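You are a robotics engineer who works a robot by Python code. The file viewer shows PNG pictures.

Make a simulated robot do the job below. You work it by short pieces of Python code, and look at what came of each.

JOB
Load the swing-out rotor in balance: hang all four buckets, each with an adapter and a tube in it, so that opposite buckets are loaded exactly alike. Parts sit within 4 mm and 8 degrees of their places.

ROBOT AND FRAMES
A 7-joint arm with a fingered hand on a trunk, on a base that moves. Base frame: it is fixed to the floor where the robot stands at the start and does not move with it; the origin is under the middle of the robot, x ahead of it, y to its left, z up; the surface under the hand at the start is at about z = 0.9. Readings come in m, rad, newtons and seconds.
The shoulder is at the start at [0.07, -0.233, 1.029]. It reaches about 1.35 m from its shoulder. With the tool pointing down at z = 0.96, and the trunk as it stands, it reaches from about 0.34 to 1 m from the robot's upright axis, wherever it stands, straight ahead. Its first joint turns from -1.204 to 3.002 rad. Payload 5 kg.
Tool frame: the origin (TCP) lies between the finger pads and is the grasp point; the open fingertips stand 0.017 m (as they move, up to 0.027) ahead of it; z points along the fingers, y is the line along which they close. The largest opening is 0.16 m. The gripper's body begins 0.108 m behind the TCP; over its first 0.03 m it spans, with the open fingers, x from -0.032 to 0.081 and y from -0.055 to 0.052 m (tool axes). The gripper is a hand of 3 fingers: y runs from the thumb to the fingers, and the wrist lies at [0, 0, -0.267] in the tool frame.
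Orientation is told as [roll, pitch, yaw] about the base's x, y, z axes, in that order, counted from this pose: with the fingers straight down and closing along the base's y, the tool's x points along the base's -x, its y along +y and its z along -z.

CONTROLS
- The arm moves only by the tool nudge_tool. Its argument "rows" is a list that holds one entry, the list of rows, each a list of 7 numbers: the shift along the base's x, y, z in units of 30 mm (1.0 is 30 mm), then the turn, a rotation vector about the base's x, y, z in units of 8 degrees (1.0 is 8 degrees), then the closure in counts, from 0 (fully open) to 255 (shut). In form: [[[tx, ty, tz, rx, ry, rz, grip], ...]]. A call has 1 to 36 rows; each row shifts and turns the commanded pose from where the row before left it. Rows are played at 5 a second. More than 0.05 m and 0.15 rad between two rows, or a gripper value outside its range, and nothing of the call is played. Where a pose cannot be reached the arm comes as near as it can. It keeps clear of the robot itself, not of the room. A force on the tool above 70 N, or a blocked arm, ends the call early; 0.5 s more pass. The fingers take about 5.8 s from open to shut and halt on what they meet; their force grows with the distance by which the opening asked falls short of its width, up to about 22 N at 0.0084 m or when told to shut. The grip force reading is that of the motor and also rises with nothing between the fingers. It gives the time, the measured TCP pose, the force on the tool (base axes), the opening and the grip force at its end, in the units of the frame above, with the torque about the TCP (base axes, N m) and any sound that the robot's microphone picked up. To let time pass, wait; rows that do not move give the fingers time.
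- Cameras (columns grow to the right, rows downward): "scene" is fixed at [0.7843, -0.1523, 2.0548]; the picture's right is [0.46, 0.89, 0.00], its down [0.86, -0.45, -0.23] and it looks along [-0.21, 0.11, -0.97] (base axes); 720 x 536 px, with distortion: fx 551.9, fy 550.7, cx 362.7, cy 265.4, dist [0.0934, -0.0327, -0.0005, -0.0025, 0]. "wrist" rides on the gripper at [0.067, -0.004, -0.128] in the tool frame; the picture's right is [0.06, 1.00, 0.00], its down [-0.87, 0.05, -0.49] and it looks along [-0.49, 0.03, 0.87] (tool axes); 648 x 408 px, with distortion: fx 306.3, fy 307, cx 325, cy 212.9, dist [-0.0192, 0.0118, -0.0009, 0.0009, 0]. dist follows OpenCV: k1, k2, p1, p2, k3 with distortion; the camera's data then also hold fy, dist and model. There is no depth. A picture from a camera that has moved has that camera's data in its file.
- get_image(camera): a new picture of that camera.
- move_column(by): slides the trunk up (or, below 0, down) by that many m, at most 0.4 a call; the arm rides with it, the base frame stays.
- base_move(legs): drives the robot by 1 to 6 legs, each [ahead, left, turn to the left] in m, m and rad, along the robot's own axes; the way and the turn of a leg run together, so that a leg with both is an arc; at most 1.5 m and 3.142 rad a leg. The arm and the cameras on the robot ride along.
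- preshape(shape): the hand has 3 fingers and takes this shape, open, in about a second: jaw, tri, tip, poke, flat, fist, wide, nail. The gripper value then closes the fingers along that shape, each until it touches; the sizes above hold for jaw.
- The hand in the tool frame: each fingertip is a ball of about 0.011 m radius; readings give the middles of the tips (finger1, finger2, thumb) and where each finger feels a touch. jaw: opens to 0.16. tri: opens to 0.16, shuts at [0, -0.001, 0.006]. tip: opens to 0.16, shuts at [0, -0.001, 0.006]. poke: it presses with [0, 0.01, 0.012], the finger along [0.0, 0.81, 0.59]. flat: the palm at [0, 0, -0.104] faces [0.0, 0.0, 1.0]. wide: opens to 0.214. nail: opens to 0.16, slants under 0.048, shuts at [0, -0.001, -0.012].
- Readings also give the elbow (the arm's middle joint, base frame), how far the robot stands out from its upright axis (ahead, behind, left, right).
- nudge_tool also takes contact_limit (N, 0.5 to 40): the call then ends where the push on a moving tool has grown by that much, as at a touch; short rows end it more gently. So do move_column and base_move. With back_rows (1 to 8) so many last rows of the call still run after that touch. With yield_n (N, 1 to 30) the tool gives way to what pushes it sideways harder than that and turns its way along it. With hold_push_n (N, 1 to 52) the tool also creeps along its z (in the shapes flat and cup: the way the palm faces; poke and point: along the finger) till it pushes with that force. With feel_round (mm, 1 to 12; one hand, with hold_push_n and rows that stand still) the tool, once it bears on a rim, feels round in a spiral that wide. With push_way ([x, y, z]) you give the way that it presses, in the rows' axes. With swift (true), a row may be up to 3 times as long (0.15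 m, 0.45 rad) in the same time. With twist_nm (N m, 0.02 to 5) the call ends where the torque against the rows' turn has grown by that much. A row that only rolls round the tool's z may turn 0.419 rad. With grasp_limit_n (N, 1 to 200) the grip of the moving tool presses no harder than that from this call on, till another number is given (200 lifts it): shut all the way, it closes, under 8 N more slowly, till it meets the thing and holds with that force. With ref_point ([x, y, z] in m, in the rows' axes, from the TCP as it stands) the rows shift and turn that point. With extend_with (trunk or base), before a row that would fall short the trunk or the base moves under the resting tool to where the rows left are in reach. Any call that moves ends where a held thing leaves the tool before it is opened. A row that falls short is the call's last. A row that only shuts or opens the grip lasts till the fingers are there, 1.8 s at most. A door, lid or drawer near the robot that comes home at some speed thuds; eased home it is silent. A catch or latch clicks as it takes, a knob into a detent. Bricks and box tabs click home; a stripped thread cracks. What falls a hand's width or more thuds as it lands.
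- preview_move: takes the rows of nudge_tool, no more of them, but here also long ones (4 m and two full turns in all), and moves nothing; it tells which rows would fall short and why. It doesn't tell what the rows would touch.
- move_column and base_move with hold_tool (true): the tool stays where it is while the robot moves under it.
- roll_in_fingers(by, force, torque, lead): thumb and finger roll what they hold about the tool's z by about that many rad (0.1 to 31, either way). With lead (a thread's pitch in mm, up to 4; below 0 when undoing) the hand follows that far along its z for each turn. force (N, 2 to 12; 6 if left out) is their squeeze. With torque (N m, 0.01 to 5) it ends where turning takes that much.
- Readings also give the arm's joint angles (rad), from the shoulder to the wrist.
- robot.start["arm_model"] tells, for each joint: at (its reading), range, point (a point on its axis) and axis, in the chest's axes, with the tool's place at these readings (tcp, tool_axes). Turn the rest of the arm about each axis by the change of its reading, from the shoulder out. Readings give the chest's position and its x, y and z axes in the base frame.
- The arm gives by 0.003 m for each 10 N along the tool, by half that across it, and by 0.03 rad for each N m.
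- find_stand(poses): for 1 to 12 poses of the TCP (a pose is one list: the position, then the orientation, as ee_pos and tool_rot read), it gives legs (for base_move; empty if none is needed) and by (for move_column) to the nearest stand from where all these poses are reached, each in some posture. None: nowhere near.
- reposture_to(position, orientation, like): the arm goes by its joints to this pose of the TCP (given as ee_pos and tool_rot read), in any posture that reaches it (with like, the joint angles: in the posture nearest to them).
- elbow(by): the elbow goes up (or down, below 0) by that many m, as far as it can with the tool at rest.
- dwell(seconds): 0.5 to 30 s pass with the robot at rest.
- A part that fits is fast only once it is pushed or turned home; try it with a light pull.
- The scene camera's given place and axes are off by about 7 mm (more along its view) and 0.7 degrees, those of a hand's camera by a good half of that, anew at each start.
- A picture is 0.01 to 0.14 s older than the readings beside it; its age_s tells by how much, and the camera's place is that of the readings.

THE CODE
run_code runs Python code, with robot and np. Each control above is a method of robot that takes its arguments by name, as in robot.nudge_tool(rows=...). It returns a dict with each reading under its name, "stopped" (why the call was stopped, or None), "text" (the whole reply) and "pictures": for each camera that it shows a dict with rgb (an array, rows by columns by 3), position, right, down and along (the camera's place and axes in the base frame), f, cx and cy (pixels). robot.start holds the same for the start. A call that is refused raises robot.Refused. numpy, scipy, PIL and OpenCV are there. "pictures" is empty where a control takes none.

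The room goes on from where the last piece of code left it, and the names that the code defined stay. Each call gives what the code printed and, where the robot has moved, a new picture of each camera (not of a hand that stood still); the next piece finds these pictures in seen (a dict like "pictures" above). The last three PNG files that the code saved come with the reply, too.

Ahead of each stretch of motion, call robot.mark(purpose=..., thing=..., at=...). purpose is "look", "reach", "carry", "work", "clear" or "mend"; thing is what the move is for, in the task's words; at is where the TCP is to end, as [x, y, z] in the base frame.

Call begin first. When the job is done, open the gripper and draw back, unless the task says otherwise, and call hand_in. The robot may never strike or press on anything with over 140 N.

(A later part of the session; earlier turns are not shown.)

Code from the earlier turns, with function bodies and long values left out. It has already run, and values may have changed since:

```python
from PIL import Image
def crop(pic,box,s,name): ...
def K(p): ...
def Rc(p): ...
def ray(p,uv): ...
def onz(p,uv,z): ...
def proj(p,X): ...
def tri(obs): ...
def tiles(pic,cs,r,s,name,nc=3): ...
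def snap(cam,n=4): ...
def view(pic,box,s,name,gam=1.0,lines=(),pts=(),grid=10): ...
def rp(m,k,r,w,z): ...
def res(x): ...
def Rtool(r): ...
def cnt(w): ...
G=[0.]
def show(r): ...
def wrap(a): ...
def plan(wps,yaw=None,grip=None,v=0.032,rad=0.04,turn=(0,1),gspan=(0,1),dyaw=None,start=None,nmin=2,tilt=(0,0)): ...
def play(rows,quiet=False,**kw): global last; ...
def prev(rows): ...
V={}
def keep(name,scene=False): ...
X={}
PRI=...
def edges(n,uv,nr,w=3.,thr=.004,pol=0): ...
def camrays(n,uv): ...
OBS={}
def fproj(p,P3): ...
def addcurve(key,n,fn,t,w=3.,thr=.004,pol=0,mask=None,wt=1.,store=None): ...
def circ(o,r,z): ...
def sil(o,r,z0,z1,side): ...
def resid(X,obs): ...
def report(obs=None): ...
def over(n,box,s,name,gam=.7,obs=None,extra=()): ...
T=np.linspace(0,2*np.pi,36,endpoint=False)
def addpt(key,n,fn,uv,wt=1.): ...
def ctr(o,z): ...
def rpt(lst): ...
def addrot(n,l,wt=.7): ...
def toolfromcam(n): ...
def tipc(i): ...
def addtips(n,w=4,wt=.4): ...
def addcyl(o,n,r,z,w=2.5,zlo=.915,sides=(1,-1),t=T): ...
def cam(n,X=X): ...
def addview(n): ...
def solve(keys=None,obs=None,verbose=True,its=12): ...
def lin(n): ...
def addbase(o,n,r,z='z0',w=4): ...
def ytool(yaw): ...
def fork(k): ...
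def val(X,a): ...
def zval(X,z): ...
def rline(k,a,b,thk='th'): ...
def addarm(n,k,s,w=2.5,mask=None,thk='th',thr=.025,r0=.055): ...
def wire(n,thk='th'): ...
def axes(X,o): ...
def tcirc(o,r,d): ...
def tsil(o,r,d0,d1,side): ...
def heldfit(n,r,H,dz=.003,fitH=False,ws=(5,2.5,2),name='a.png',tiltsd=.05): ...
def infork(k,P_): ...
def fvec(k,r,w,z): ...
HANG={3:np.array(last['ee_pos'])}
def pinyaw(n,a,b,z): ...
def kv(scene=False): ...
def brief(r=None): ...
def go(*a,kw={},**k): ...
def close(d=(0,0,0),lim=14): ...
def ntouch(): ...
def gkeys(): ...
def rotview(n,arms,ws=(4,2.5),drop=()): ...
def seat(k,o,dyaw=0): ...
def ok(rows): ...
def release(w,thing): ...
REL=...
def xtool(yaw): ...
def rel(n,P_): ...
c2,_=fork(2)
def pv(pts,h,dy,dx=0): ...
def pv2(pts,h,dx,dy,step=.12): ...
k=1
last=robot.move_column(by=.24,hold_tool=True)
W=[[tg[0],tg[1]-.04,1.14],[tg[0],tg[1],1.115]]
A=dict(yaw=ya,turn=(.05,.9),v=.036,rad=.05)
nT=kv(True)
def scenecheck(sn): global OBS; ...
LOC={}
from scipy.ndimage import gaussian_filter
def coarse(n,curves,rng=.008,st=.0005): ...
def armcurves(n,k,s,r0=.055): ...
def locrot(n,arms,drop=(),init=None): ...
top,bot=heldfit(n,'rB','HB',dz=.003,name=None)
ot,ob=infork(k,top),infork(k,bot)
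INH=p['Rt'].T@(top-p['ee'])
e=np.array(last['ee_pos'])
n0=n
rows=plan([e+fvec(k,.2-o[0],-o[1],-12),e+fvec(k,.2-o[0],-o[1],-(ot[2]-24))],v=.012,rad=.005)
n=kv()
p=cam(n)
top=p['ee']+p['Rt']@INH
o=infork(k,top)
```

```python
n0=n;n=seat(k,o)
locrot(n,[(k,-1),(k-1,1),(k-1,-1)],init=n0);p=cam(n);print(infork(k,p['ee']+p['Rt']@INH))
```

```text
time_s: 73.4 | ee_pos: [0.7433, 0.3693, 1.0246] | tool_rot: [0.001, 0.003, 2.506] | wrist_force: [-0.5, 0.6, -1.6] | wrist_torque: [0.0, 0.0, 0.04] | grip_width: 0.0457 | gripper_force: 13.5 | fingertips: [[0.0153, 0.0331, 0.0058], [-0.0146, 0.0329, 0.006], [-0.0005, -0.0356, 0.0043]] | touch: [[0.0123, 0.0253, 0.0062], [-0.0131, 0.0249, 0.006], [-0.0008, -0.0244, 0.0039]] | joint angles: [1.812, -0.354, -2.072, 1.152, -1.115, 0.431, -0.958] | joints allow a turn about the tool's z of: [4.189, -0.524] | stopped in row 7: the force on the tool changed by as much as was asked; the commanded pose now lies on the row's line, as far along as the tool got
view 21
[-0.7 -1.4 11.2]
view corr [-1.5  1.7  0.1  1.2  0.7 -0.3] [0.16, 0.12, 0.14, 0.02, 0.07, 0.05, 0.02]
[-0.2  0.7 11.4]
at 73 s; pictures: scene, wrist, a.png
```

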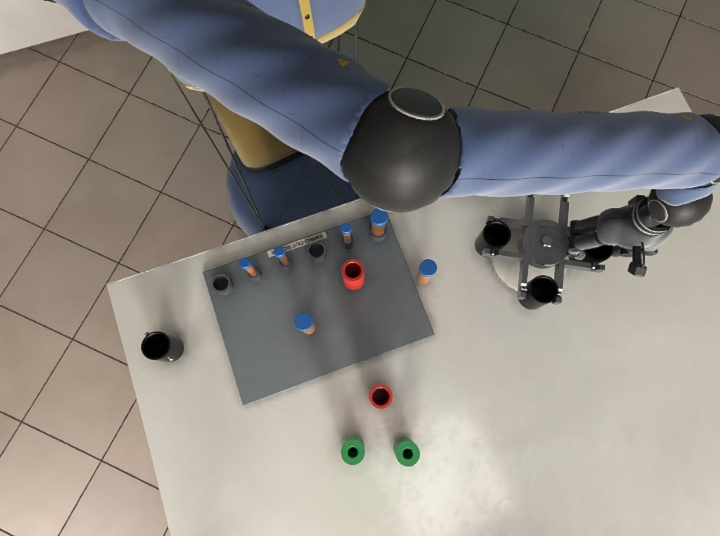

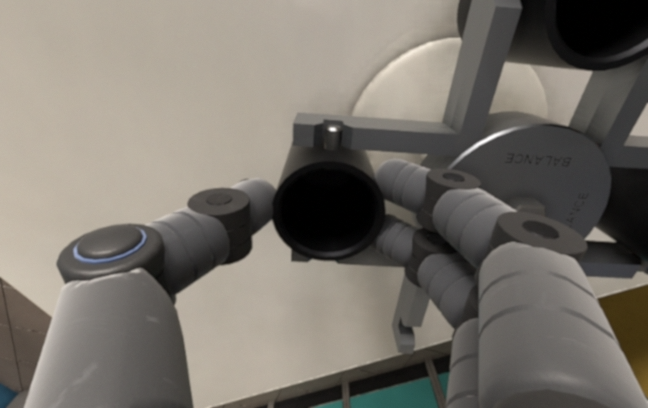

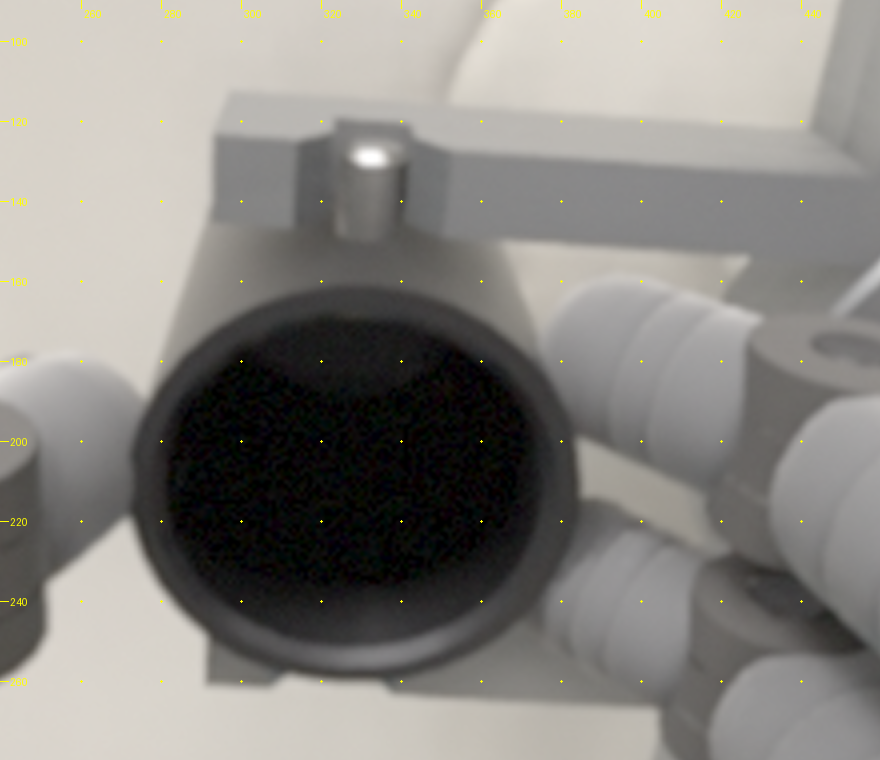

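```python
HANG[1]=e=np.array(last['ee_pos']);tg=np.array([X['B1x'],X['B1y'],1.055])
W=[e+[0,0,.08],[.60,-.22,1.10],tg+[.01,.025,.03],tg];A=dict(yaw=198,turn=(.2,.95),grip=cnt(.068),gspan=(.3,1),v=.04,rad=.05)
print(pv2([(W[0],144),(W[1],180),(tg,198),(tg-[0,0,.075],198),(tg+[0,0,.01],198),((.6,-.3,1.14),205),((c2[0],c2[1],1.14),234),((c2[0],c2[1],1.02),234)],0,0,0,step=.08))
G0=G[0];G[0]=cnt(.056);good=ok(plan(W,**A));print(len(plan(W,**A)));G[0]=G0
if good:
    n=release(.056,'third bucket');REL[1]=n
    assert ntouch()==0
    robot.mark(purpose='reach',thing='fourth bucket',at=[tg[0],tg[1],.983])
    go(W,**A);n=kv(True)
    def locobj(n,o,r,z,t=T,sil_=None,zsd=.001,rng=.01,name='b.png',box=(260,80,400,230)):
        X.update(Qx=X[o+'x'],Qy=X[o+'y'],Qz=val(X,z));PRI['Qz']=(X['Qz'],zsd);O={}
        d=coarse(n,[(circ('Q',r,'Qz'),t)],rng);X['Qx']+=d[0];X['Qy']+=d[1]
        for w in(2.5,1.5): addcurve('c',n,circ('Q',r,'Qz'),t,w=w,store=O,thr=.01);solve(['Qx','Qy','Qz'],O,verbose=w<2)
        if name: over(n,box,6,name,gam=.6,obs=O)
        return np.array([X['Qx'],X['Qy'],X['Qz']])
    q=locobj(n,'B1','rB','zB')
```

```text
OK
31
time_s: 74.5 | ee_pos: [0.7434, 0.3687, 1.0228] | tool_rot: [0.001, 0.003, 2.506] | wrist_force: [-0.6, -0.6, 0.4] | mean force: [-0.26, -0.05, 0.1] | wrist_torque: [0.0, 0.02, 0.03] | grip_width: 0.0547 | gripper_force: 0.1 | fingertips: [[0.0146, 0.038, 0.0071], [-0.0153, 0.0388, 0.0059], [0.0003, -0.0399, 0.0054]] | joint angles: [1.81, -0.354, -2.073, 1.15, -1.114, 0.431, -0.958] | joints allow a turn about the tool's z of: [4.189, -0.524]
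view 22
time_s: 81.6 | ee_pos: [0.5129, -0.4549, 1.055] | tool_rot: [-0.003, -0.003, -2.823] | wrist_force: [-0.5, 0.4, 0.0] | wrist_torque: [0.01, -0.01, 0.0] | grip_width: 0.0676 | gripper_force: 0.0 | fingertips: [[0.0149, 0.0438, 0.0062], [-0.0155, 0.0435, 0.0056], [-0.0002, -0.0461, 0.0053]] | joint angles: [2.204, 1.271, -2.349, 2.299, -1.333, 0.021, -2.501] | joints allow a turn about the tool's z of: [5.411, -0.349]
view 23
Qx 0.5148±0.1; Qy -0.4533±0.1; Qz 0.9854±0.4
at 82 s; pictures: scene, wrist, b.png
```

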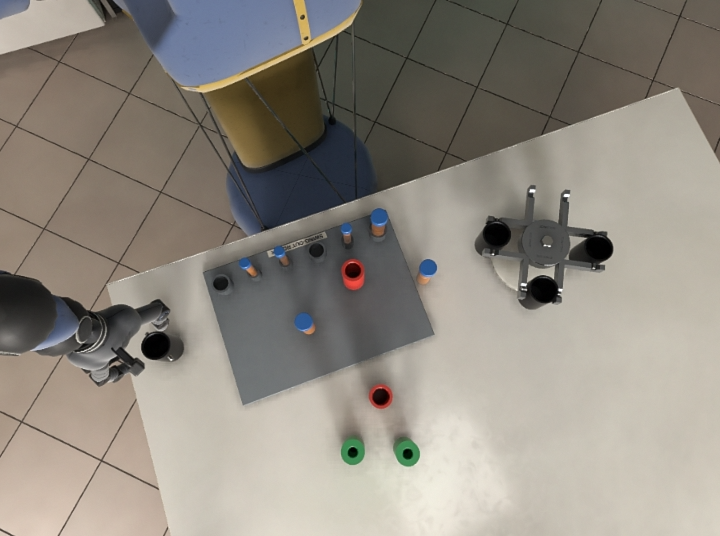

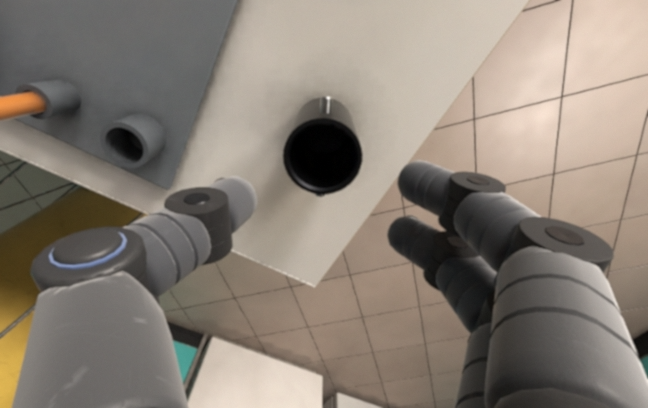

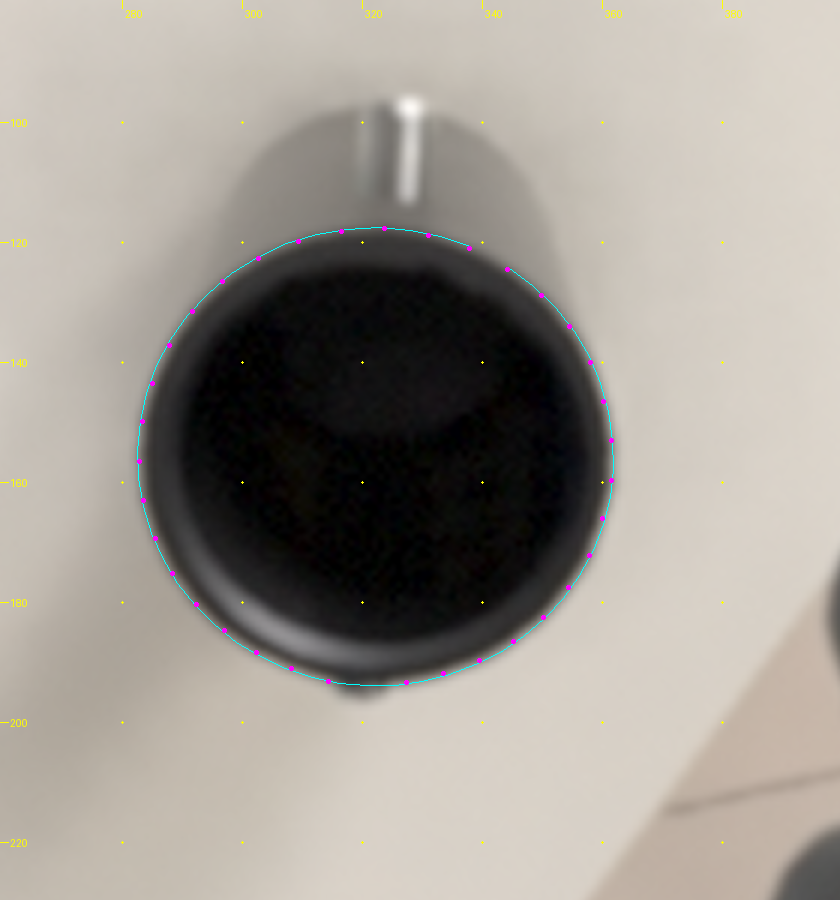

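```python
ya=pinyaw(n,(325.7,97),(319.8,196),q[2]);print(ya)
tg=rel(n,q-[0,0,.0035])-.0015*ytool(ya)+.001*xtool(ya)
go([tg+[0,0,.04],tg],yaw=ya,turn=(0,.6),v=.015,kw=dict(contact_limit=4));n=kv()
```

```text
pins [ 0.5148 -0.4534  0.9684] 0.072901679946472
-161.18444724953923
time_s: 85.1 | ee_pos: [0.5158, -0.4518, 0.9838] | tool_rot: [0.006, 0.001, -2.813] | wrist_force: [-1.0, -0.2, 0.5] | wrist_torque: [0.01, -0.02, 0.03] | grip_width: 0.0676 | gripper_force: 0.1 | fingertips: [[0.0149, 0.0438, 0.0062], [-0.0155, 0.0435, 0.0056], [-0.0002, -0.0461, 0.0053]] | joint angles: [1.951, 1.265, -2.244, 2.258, -1.265, -0.115, -2.531] | joints allow a turn about the tool's z of: [5.411, -0.349]
view 24
at 85 s; pictures: scene, wrist
```

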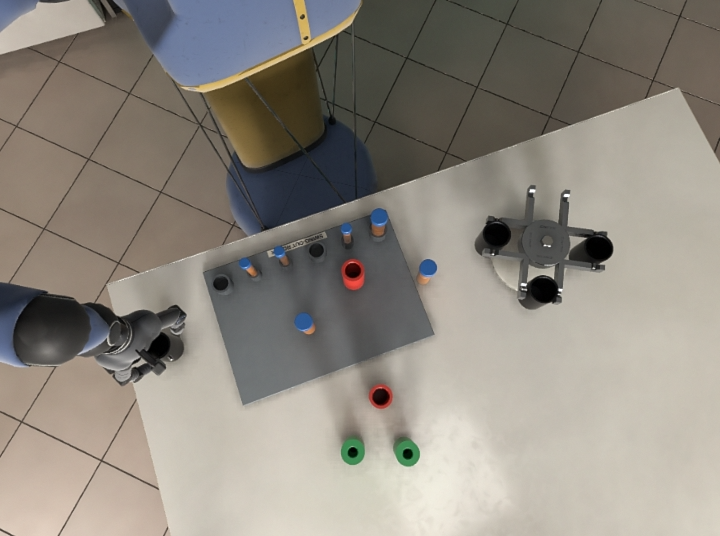

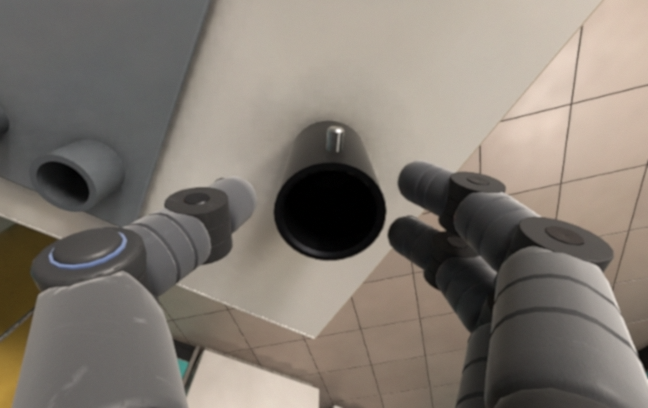

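```python
s=cam('S0');w_=cam('18')
TS1=tri([(s,(244,262.6)),(w_,(439.2,351.5))]);TL3=tri([(s,(303,320.8)),(w_,(310,353))]);print(TS1,TL3)
assert TS1[0][2]<1.045 and TL3[0][2]<1.045
close();assert .042<last['grip_width']<.049 and ntouch()==3
k=2;c,ya=fork(k);e=np.array(last['ee_pos']);tg=c-.0015*ytool(ya)+.001*xtool(ya)+[0,-.002,0]
W=[e+[0,0,.05],e+[.06,.09,.165],[tg[0],tg[1]-.04,1.145],[tg[0],tg[1],1.115]];A=dict(yaw=ya,turn=(.25,.95),v=.038,rad=.06)
assert ok(plan(W,**A))
robot.mark(purpose='carry',thing='fourth bucket',at=[tg[0],tg[1],1.023])
go(W,**A);n=kv(True)
locrot(n,[(k,-1),(k-1,1),(k-1,-1),(k+2,1)])
top,bot=heldfit(n,'rB','HB',dz=.003);ot,ob=infork(k,top),infork(k,bot);print(ot,ob)
over(n,(280,0,648,280),3,'b.png',obs=LOC[n],extra=wire(n))
```

```text
(array([ 0.4577, -0.2386,  1.0277]), [array([0.2, 0.2]), array([0.4, 0.1])]) (array([ 0.6084, -0.1891,  1.026 ]), [array([0.1, 0.1]), array([0.2, 0. ])])
time_s: 86.8 | ee_pos: [0.5158, -0.4518, 0.9836] | tool_rot: [0.006, 0.001, -2.813] | wrist_force: [0.2, -0.3, 0.0] | mean force: [-0.02, 0.0, 0.18] | wrist_torque: [-0.06, 0.01, 0.0] | grip_width: 0.045 | gripper_force: 13.4 | fingertips: [[0.0153, 0.0329, 0.006], [-0.0156, 0.0342, 0.0055], [0.0004, -0.0337, 0.0047]] | touch: [[0.0109, 0.0267, 0.0068], [-0.0128, 0.0266, 0.006], [-0.0016, -0.025, 0.005]] | joint angles: [1.953, 1.265, -2.244, 2.258, -1.265, -0.117, -2.531] | joints allow a turn about the tool's z of: [5.411, -0.349]
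time_s: 94.0 | ee_pos: [0.6069, 0.3486, 1.1141] | tool_rot: [-0.002, 0.003, -2.203] | wrist_force: [0.4, -0.3, -1.1] | wrist_torque: [0.0, -0.04, -0.03] | grip_width: 0.0441 | gripper_force: 13.5 | fingertips: [[0.0147, 0.033, 0.0074], [-0.015, 0.0336, 0.007], [0.0004, -0.0337, 0.0047]] | touch: [[0.0114, 0.0258, 0.0062], [-0.0128, 0.0262, 0.0055], [-0.0023, -0.0252, 0.0053]] | joint angles: [1.943, -0.243, -1.88, 1.566, -1.168, 0.358, -2.255] | joints allow a turn about the tool's z of: [5.236, -0.873]
view 25
view corr [-1.2  1.6 -0.1 -1.   0.3  1. ] [0.18, 0.2, 0.22, 0.07, 0.17, 0.19, 0.08, 0.06, 0.15, 0.16, 0.08, 0.09]
Hx 0.6054±0.1; Hy 0.3466±0.1; Hz 1.1178±0.2; Ha -0.0037±1.9; Hb 0.0109±1.6
top [0.6054 0.3466 1.1178] bottom [0.605  0.3475 1.0358] in tool [-0.0018  0.0018 -0.0031] [-0.0013  0.0011  0.0789]
[  1.2   2.9 102.2] [ 1.9  2.4 20.2]
at 94 s; pictures: scene, wrist, a.png, b.png
```

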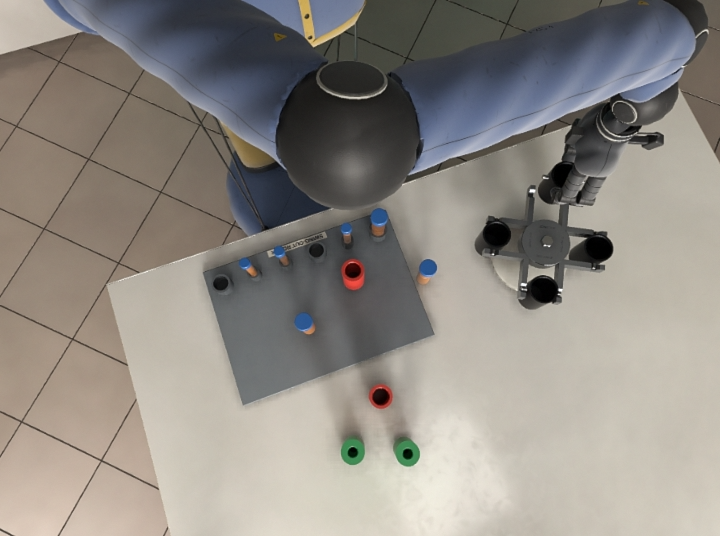

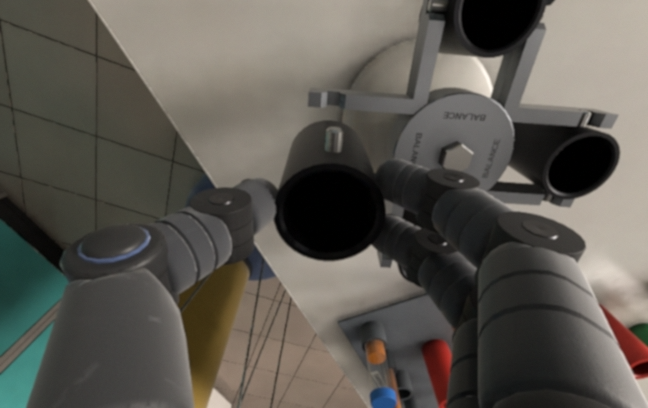

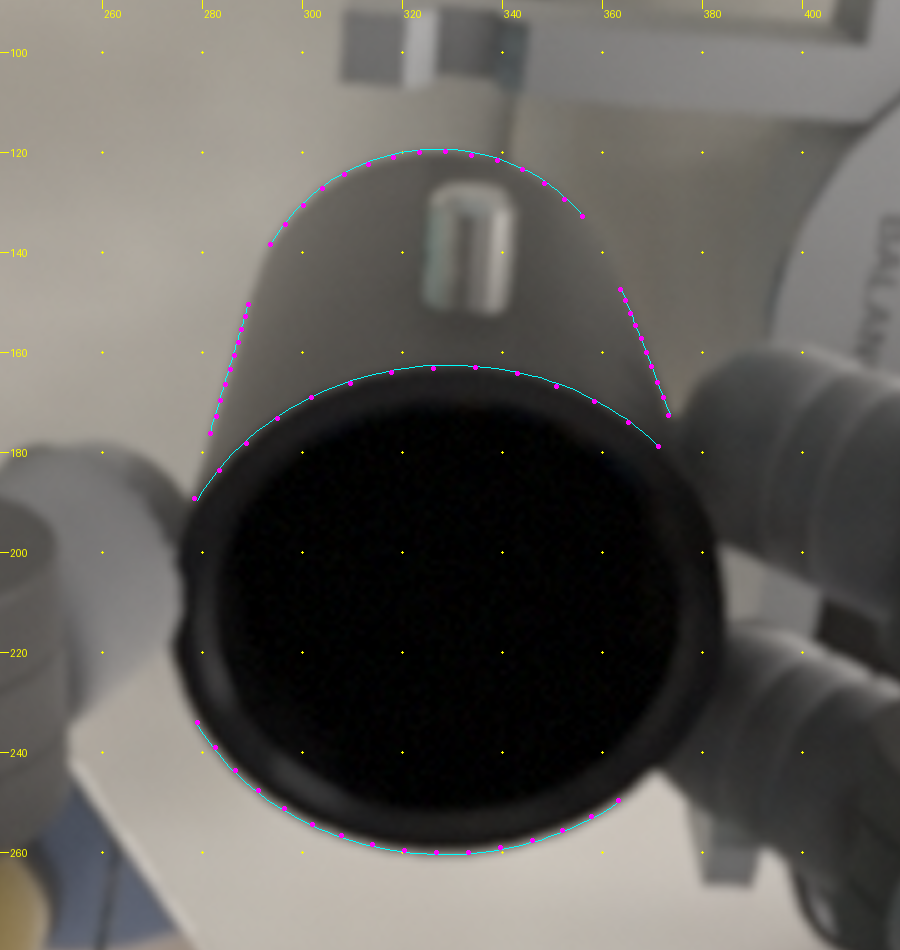

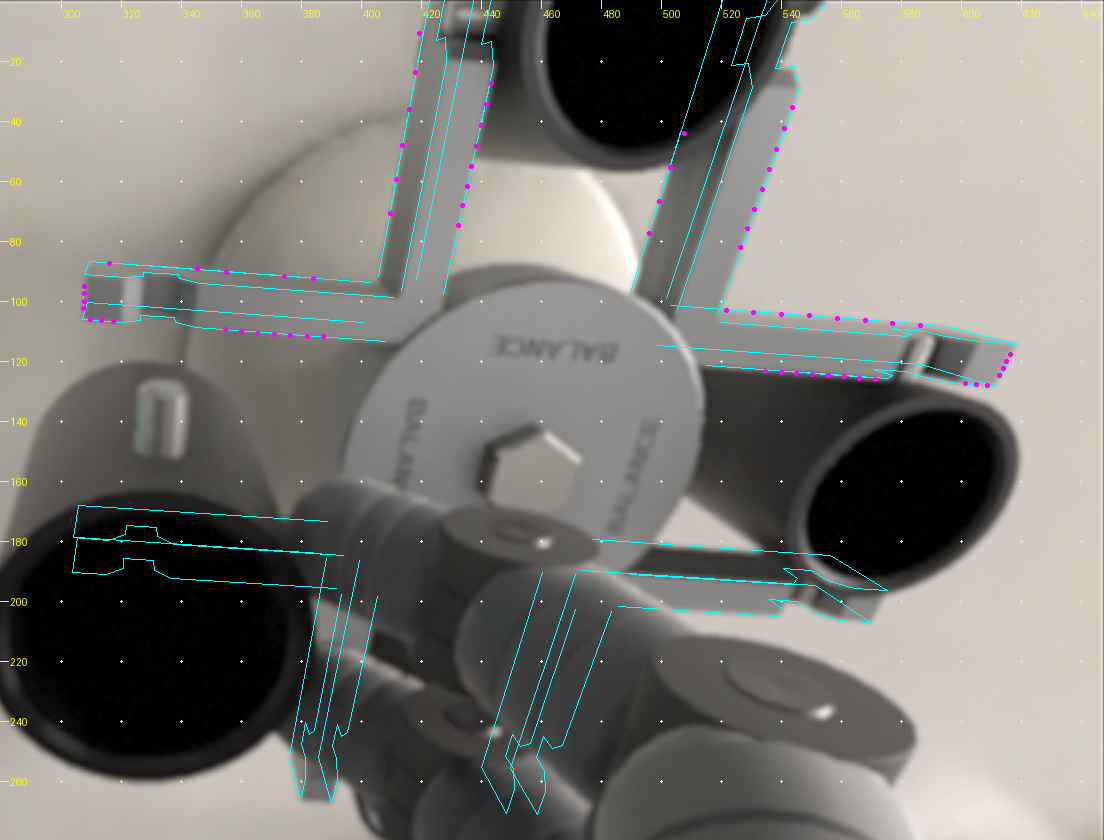

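```python
p=cam(n);INH=p['Rt'].T@(top-p['ee']);o=(ot+ob)/2;e=np.array(last['ee_pos']);n0=n
d=(.8*(.2-o[0]),-.8*o[1])
rows=plan([e+fvec(k,*d,-12),e+fvec(k,*d,-(ot[2]-24))],v=.012,rad=.005)
assert ok(rows)
r=play(np.r_[rows,[[0,0,0,0,0,0,255]]*2],quiet=True,contact_limit=3);brief();n=kv()
locrot(n,[(k,-1),(k-1,1),(k-1,-1),(k+2,1)],init=n0)
p=cam(n);top=p['ee']+p['Rt']@INH;o=infork(k,top);pn=infork(k,onz(p,(333.8,129),top[2]-.0183));print(o,pn)
if not r['stopped'] and abs(o[0])<2.5 and abs(o[1])<2 and abs(pn[0]-o[0])<1.2:
    n0=n;n=seat(k,o,-np.degrees((pn[0]-o[0])/37))
    locrot(n,[(k,-1),(k-1,1),(k-1,-1)],init=n0);p=cam(n);print(infork(k,p['ee']+p['Rt']@INH))
```

```text
time_s: 97.9 | ee_pos: [0.6068, 0.3493, 1.0368] | tool_rot: [-0.002, 0.005, -2.203] | wrist_force: [0.2, 1.0, -0.9] | mean force: [0.74, 0.06, -2.11] | wrist_torque: [0.02, 0.0, 0.0] | grip_width: 0.0441 | gripper_force: 13.9 | fingertips: [[0.0147, 0.033, 0.0074], [-0.015, 0.0336, 0.007], [0.0004, -0.0337, 0.0047]] | touch: [[0.0113, 0.0259, 0.0067], [-0.0135, 0.0255, 0.0064], [-0.0014, -0.0248, 0.0044]] | joint angles: [1.852, -0.269, -1.953, 1.539, -1.119, 0.279, -2.258] | joints allow a turn about the tool's z of: [5.411, -0.873]
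view 26
view corr [-0.8  0.6  0.9 -1.2 -0.2  0.3] [0.39, 0.13, 0.18, 0.09, 0.12, 0.06, 0.04, 0.06, 0.14, 0.23]
[-0.1  1.5 24.1] [  0.3 -35.3   5.8]
time_s: 99.9 | ee_pos: [0.6099, 0.349, 1.0237] | tool_rot: [0.0, 0.004, -2.213] | wrist_force: [0.0, 0.5, -1.4] | wrist_torque: [0.0, 0.01, 0.02] | grip_width: 0.0441 | gripper_force: 13.7 | fingertips: [[0.0147, 0.033, 0.0074], [-0.015, 0.0336, 0.007], [0.0004, -0.0337, 0.0047]] | touch: [[0.0108, 0.0263, 0.0074], [-0.0128, 0.0261, 0.0067], [-0.0015, -0.0252, 0.0057]] | joint angles: [1.836, -0.274, -1.963, 1.531, -1.112, 0.269, -2.253] | joints allow a turn about the tool's z of: [5.411, -0.873] | stopped in row 7: the force on the tool changed by as much as was asked; the commanded pose now lies on the row's line, as far along as the tool got
view 27
[-2.5 -0.4 12.1]
view corr [-2.8  0.8 -0.9 -0.7  0.5  0.6] [0.3, 0.06, 0.13, 0.25, 0.03, 0.1, 0.2]
[ 0.3  0.6 11.2]
at 100 s; pictures: scene, wrist, a.png
```

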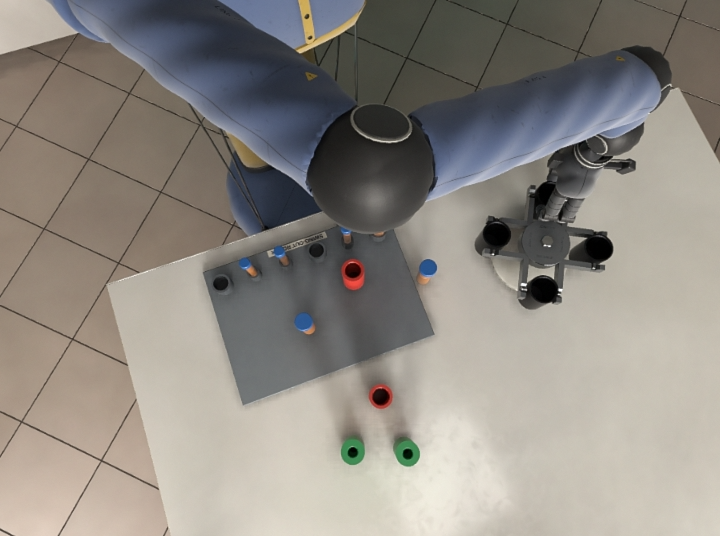

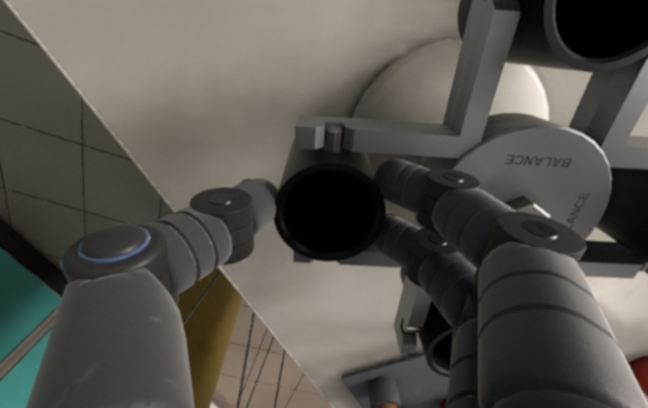

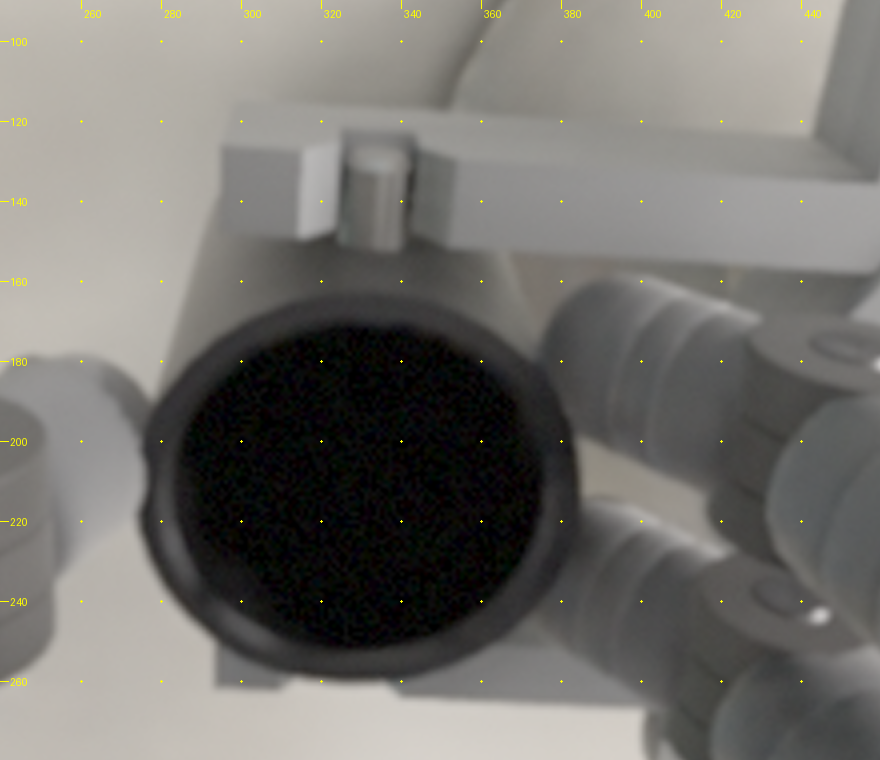

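```python
HANG[2]=e=np.array(last['ee_pos']);tg=np.array([X['R1x'],X['R1y'],1.07])
W=[e+[0,0,.08],tg+[.004,.04,.03],tg];A=dict(yaw=160,turn=(.25,.95),grip=cnt(.058),gspan=(.3,1),v=.036,rad=.05)
print(pv2([(W[0],234),(tg,160),(tg-[0,0,.07],160),(tg+[0,0,.08],160),((c2[0],c2[1],1.15),234),((c2[0],c2[1],1.04),234)],0,0,0,step=.05))
G0=G[0];G[0]=cnt(.056);good=ok(plan(W,**A));G[0]=G0
if good:
    n=release(.056,'fourth bucket');REL[2]=n
    assert ntouch()==0
    robot.mark(purpose='reach',thing='first red adapter',at=[tg[0],tg[1],1.004])
    go(W,**A);n=kv(True)
    q=locobj(n,'R1','rA','zA1')
```

```text
[0](row 1: the arm would meet the robot's body; 
time_s: 101.0 | ee_pos: [0.6099, 0.3492, 1.0235] | tool_rot: [0.0, 0.004, -2.213] | wrist_force: [0.0, -1.1, 0.6] | mean force: [0.2, -0.09, -0.13] | wrist_torque: [-0.01, 0.01, -0.02] | grip_width: 0.0554 | gripper_force: 0.0 | fingertips: [[0.0151, 0.0392, 0.0075], [-0.0155, 0.0385, 0.0076], [-0.0001, -0.0391, 0.0052]] | joint angles: [1.836, -0.274, -1.963, 1.529, -1.112, 0.269, -2.253] | joints allow a turn about the tool's z of: [5.411, -0.873]
view 28
time_s: 105.6 | ee_pos: [0.5578, -0.0602, 1.0713] | tool_rot: [-0.003, -0.002, 2.794] | wrist_force: [0.9, 0.6, 0.7] | wrist_torque: [0.03, 0.0, 0.01] | grip_width: 0.0566 | gripper_force: 0.0 | fingertips: [[0.0151, 0.0392, 0.0075], [-0.0155, 0.0385, 0.0076], [-0.0002, -0.0406, 0.0045]] | joint angles: [1.895, 0.473, -1.957, 2.255, -1.211, 0.077, -1.052] | joints allow a turn about the tool's z of: [4.014, -1.92]
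view 29
Qx 0.5615±0.2; Qy -0.0610±0.1; Qz 1.0046±0.5
at 106 s; pictures: scene, wrist, b.png
```

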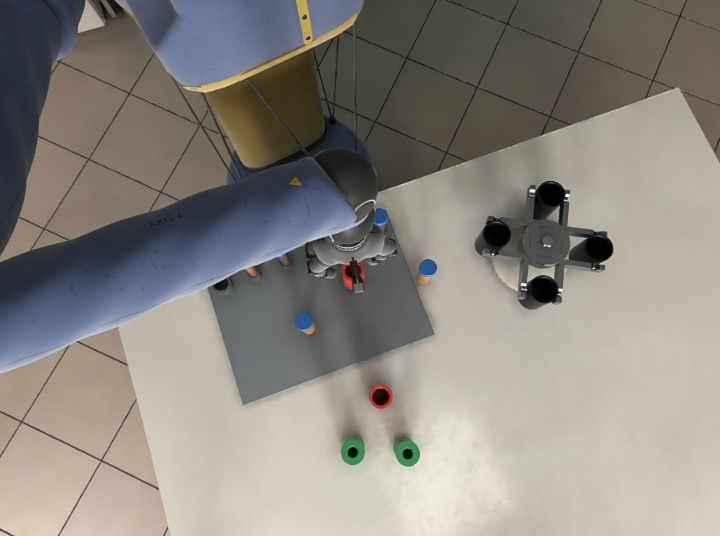

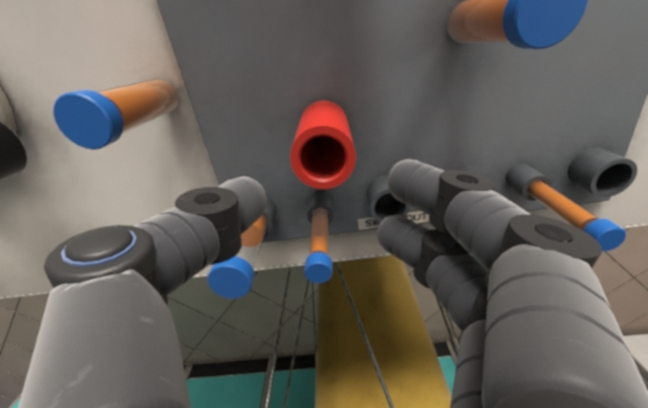

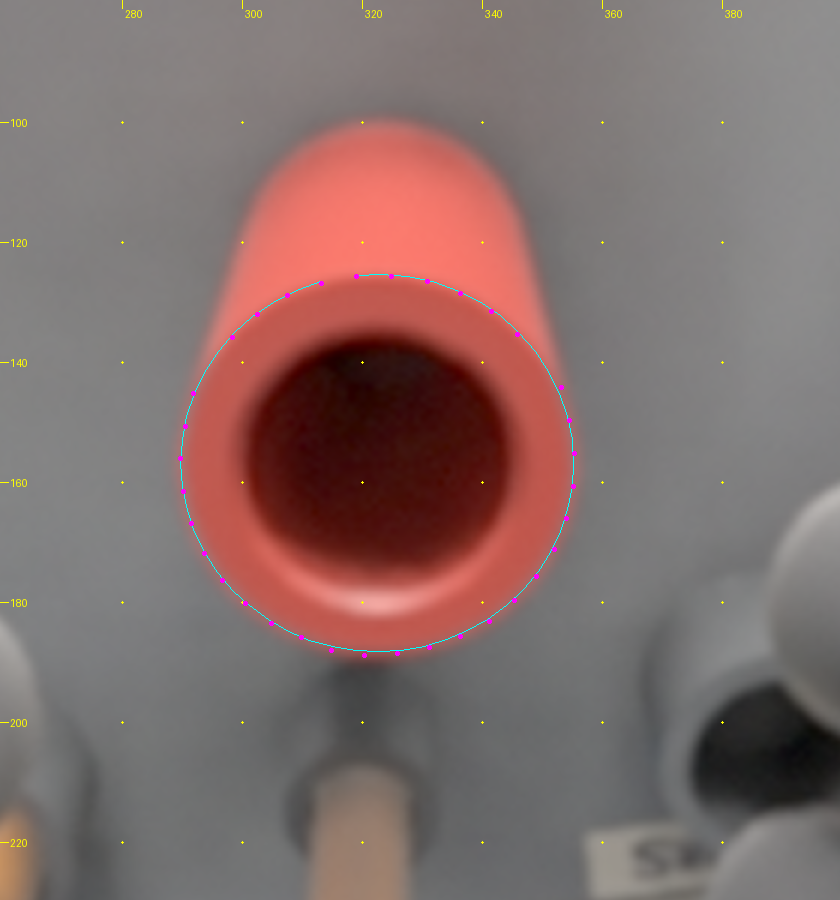

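```python
def multi(items,name):
    ims=[view(V[m],b,s,None,g,grid=20) for m,b,s,g in items];Wd=sum(i.width for i in ims);out=Image.new('RGB',(Wd,max(i.height for i in ims)));x=0
    for i in ims: out.paste(i,(x,0));x+=i.width
    out.save(name)
multi([(n,(45,65,190,160),5,.9),(n,(295,195,345,290),5,.9),(n,(505,160,635,255),5,.9)],'a.png')
ya=160;tg=rel(n,q-[0,0,.001])-.0017*ytool(ya)+.001*xtool(ya)
go([tg+[0,0,.04],tg],v=.015,kw=dict(contact_limit=3));n=kv()
def intool(n,P_): p=cam(n);return p['Rt'].T@(np.array(P_)-p['ee'])
q=locobj(n,'R1','rA','zA1',name=None);print(intool(n,q))
```

```text
time_s: 108.8 | ee_pos: [0.5638, -0.0578, 1.0053] | tool_rot: [-0.002, -0.005, 2.795] | wrist_force: [-0.1, 0.4, -0.3] | wrist_torque: [-0.03, 0.03, 0.03] | grip_width: 0.0566 | gripper_force: 0.1 | fingertips: [[0.0151, 0.0392, 0.0075], [-0.0155, 0.0385, 0.0076], [-0.0002, -0.0406, 0.0045]] | joint angles: [1.801, 0.452, -2.012, 2.206, -1.176, -0.03, -1.089] | joints allow a turn about the tool's z of: [4.014, -1.92]
view 30
Qx 0.5616±0.2; Qy -0.0614±0.1; Qz 1.0050±0.3
[-0.0008  0.0031 -0.    ]
at 109 s; pictures: scene, wrist, a.png
```

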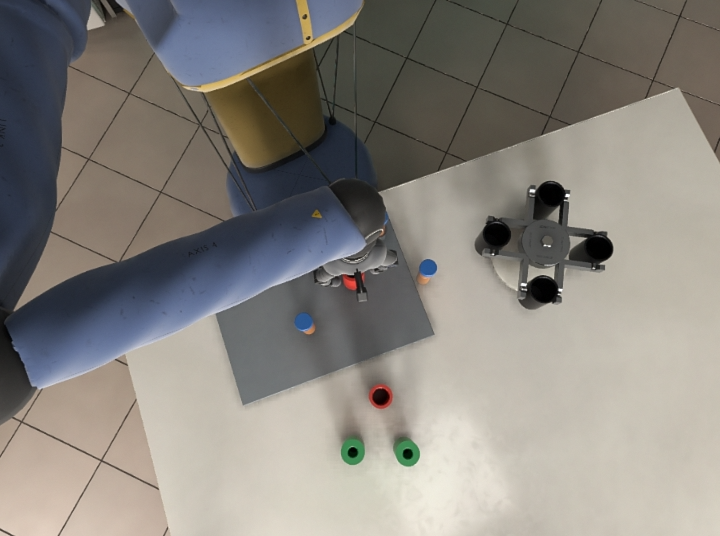

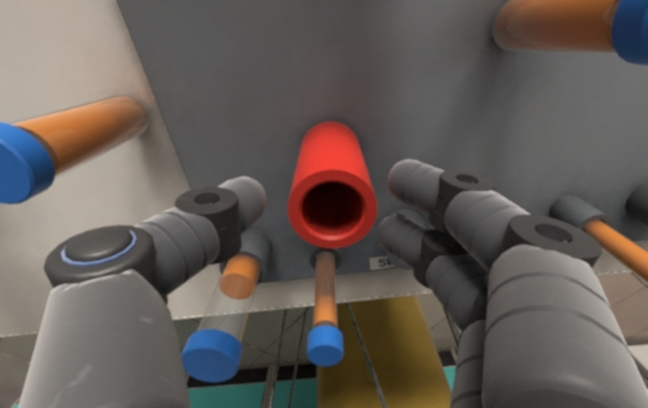

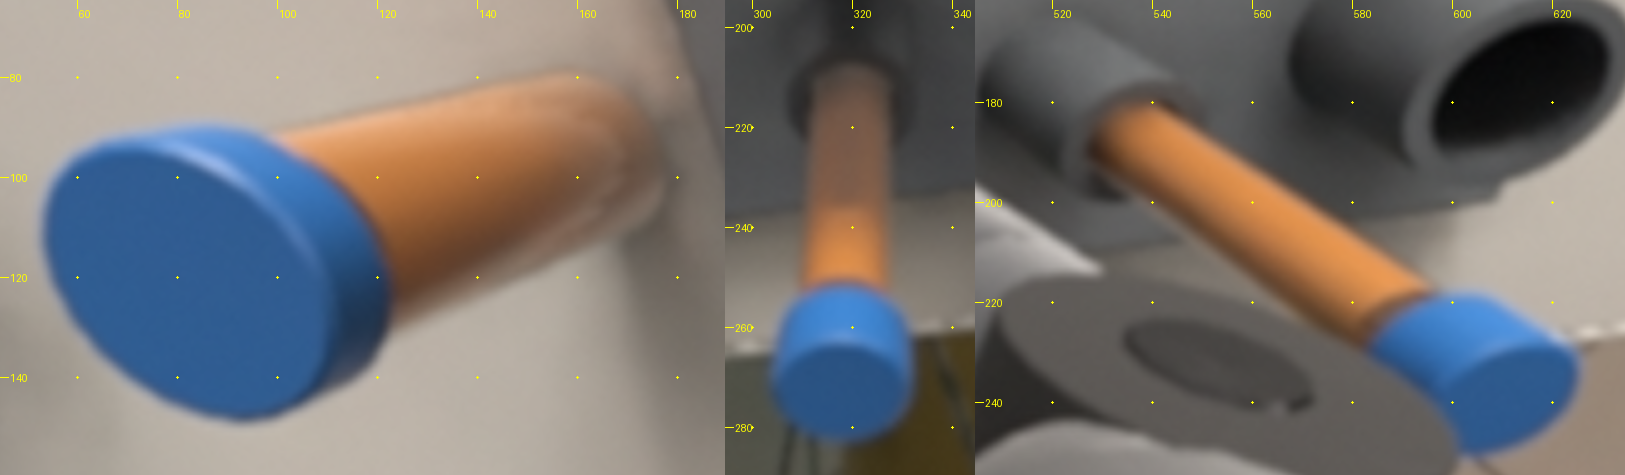

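```python
close(.001*ytool(160)+[0,0,-.001],lim=12);assert .03<last['grip_width']<.04 and ntouch()==3
k=2;c,ya=fork(k);e=np.array(last['ee_pos']);tg=c-.002*ytool(ya)+.0015*xtool(ya)+[.001,-.001,0]
W=[e+[0,0,.145],[tg[0],tg[1]-.03,1.152],[tg[0],tg[1],1.131]];A=dict(yaw=ya,turn=(.3,.95),v=.034,rad=.04)
assert ok(plan(W,**A))
robot.mark(purpose='carry',thing='first red adapter',at=[tg[0],tg[1],1.042])
go(W,**A);n=kv(True)
locrot(n,[(k,-1),(k-1,1),(k-1,-1),(k+2,1)])
X['HA']=.092;PRI['HA']=(.092,.002)
top,bot=heldfit(n,'rA','HA',dz=.001,fitH=True);ot,ob=infork(k,top),infork(k,bot);print(ot,ob)
over(n,(270,70,400,200),8,'b.png',gam=.5,obs=LOC[n])
```

```text
time_s: 110.4 | ee_pos: [0.5617, -0.0592, 1.0038] | tool_rot: [-0.002, -0.005, 2.795] | wrist_force: [-0.5, 0.1, 0.4] | wrist_torque: [0.0, 0.01, -0.03] | grip_width: 0.0339 | gripper_force: 8.8 | fingertips: [[0.0146, 0.0258, 0.0067], [-0.015, 0.0273, 0.0063], [0.0002, -0.0298, 0.0048]] | touch: [[0.0103, 0.0191, 0.0062], [-0.0122, 0.0198, 0.0062], [0.0009, -0.0204, 0.0049]] | joint angles: [1.799, 0.452, -2.014, 2.206, -1.176, -0.031, -1.091] | joints allow a turn about the tool's z of: [4.014, -1.92]
time_s: 115.7 | ee_pos: [0.6096, 0.3489, 1.1319] | tool_rot: [0.0, -0.003, -2.204] | wrist_force: [0.4, -0.1, -0.8] | wrist_torque: [-0.01, -0.02, 0.03] | grip_width: 0.0339 | gripper_force: 12.1 | fingertips: [[0.0146, 0.0258, 0.0067], [-0.0147, 0.0272, 0.0075], [0.0002, -0.0298, 0.0048]] | touch: [[0.0095, 0.0187, 0.0055], [-0.0122, 0.0188, 0.0065], [0.0008, -0.0199, 0.0044]] | joint angles: [2.002, -0.253, -1.915, 1.56, -1.117, 0.419, -2.239] | joints allow a turn about the tool's z of: [5.236, -0.873]
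view 31
view corr [-2.   2.6 -1.2 -0.2  0.1  0.4] [0.51, 0.08, 0.06, 0.03, 0.13, 0.06, 0.07, 0.11, 0.14, 0.23, 0.04, 0.04]
Hx 0.6077±0.1; Hy 0.3503±0.1; Hz 1.1331±0.3; Ha 0.0077±2.3; Hb 0.0228±2.8; HA 0.0925±1.2
top [0.6077 0.3503 1.1331] bottom [0.6084 0.3524 1.0406] in tool [-0.0007  0.0008 -0.0021] [0.0017 0.0003 0.0903]
[  1.4  -1.4 117.5] [ 2.1 -3.6 25.1]
at 116 s; pictures: scene, wrist, a.png, b.png
```

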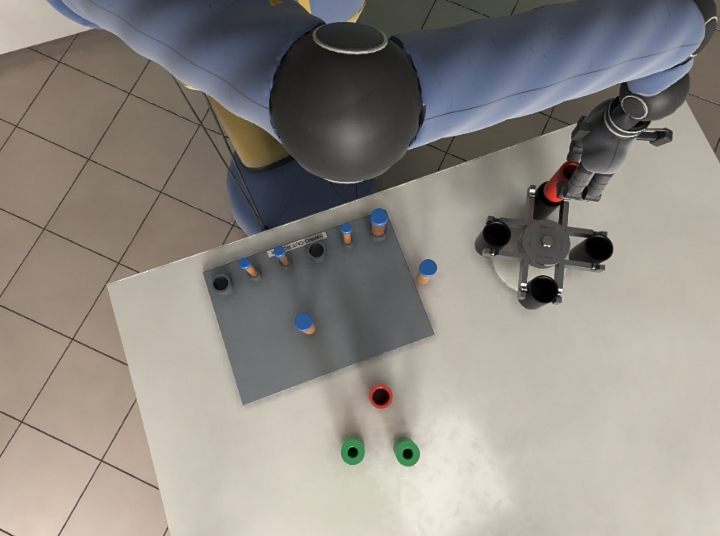

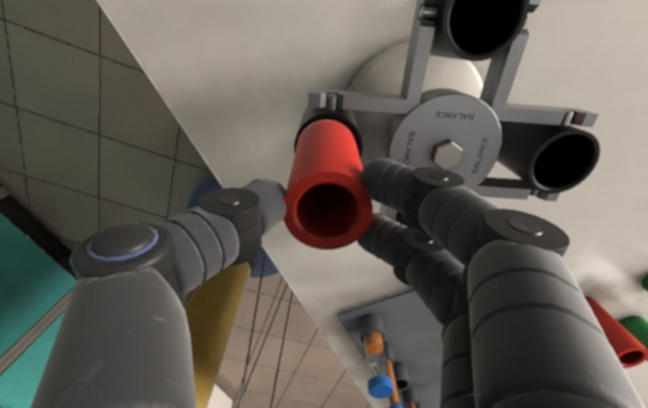

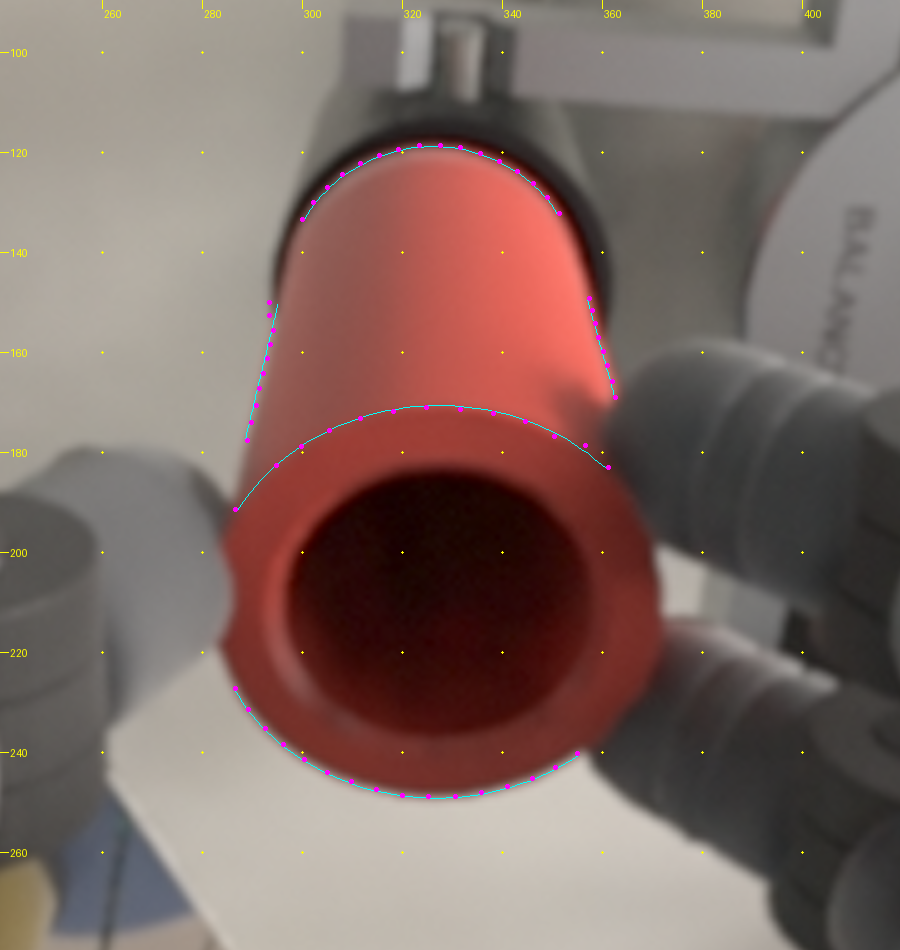

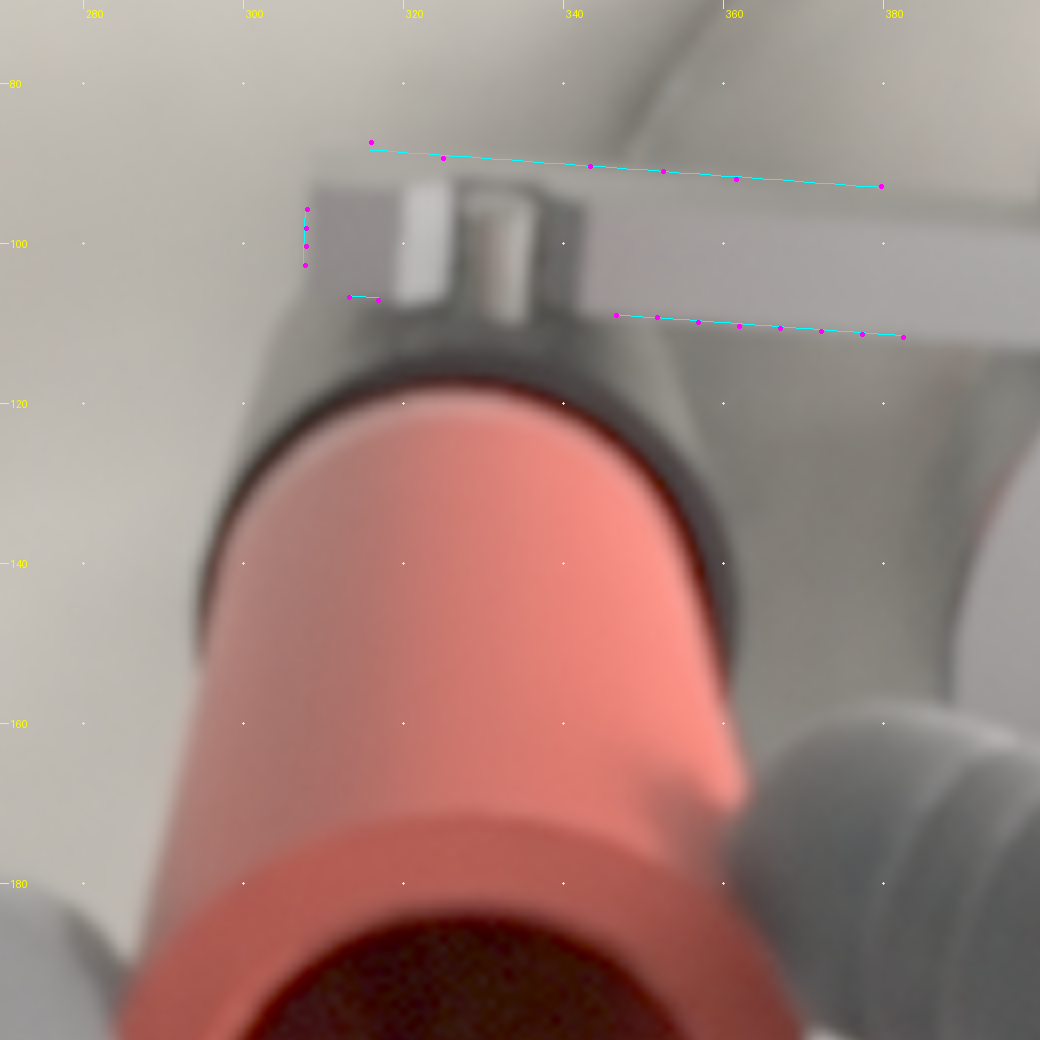

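```python
def mouth(n,k,r='rB',dz=.011,span=(-1.25,1.25),zsd=.0005,w0=3):
    c,_=fork(k);X.update(Qx=c[0],Qy=c[1],Qz=c[2]+dz);PRI['Qz']=(X['Qz'],zsd);O={};p=cam(n)
    an=np.arctan2(*(p['position']-c)[1::-1])
    for w in(w0,1.5): addcurve('m',n,circ('Q',r,'Qz'),an+np.linspace(*span,30),w=w,store=O,thr=.008,pol=MP[0]);solve(['Qx','Qy','Qz'],O,verbose=False)
    LOC[n].update(O);q=np.array([X['Qx'],X['Qy'],X['Qz']]);print('mouth',infork(k,q),[(len(v),round(float(np.median(abs(v))),2)) for v in resid(X,O).values()]);return q
MP=[1]
BK={}
for kk,m in REL.items():
    locrot(m,[(kk,-1),(kk-1,1),(kk-1,-1)]);BK[kk]=mouth(m,kk,span=(-np.pi,np.pi),zsd=.002,w0=4)
mq=mouth(n,k,w0=2)
over(n,(270,70,400,200),8,'b.png',gam=.5,obs=LOC[n])
```

```text
view corr [-0.9  0.8  0.1  1.   0.4 -1.5] [0.09, 0.12, 0.09, 0.21, 0.19, 0.08, 0.03]
mouth [ 0.8 -0.  11.6] [(23, 0.1)]
view corr [ 0.3  1.9 -0.  -1.   0.3  0.2] [0.06, 0.08, 0.05, 0.07, 0.11, 0.25, 0.08]
mouth [-0.2  0.3 11.5] [(28, 0.15)]
view corr [-1.1  1.8 -0.3 -0.2  1.8 -0.8] [0.13, 0.02, 0.17, 0.12, 0.07, 0.06, 0.04]
mouth [ 0.1  0.1 11.8] [(30, 0.13)]
view corr [-2.8  0.9 -1.   1.4  0.1  0.3] [0.29, 0.09, 0.09, 0.03, 0.1, 0.06, 0.06]
mouth [ 0.6  0.1 11.3] [(29, 0.15)]
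mouth [ 0.4  0.2 11. ] [(29, 0.11)]
at 116 s; pictures: b.png
```

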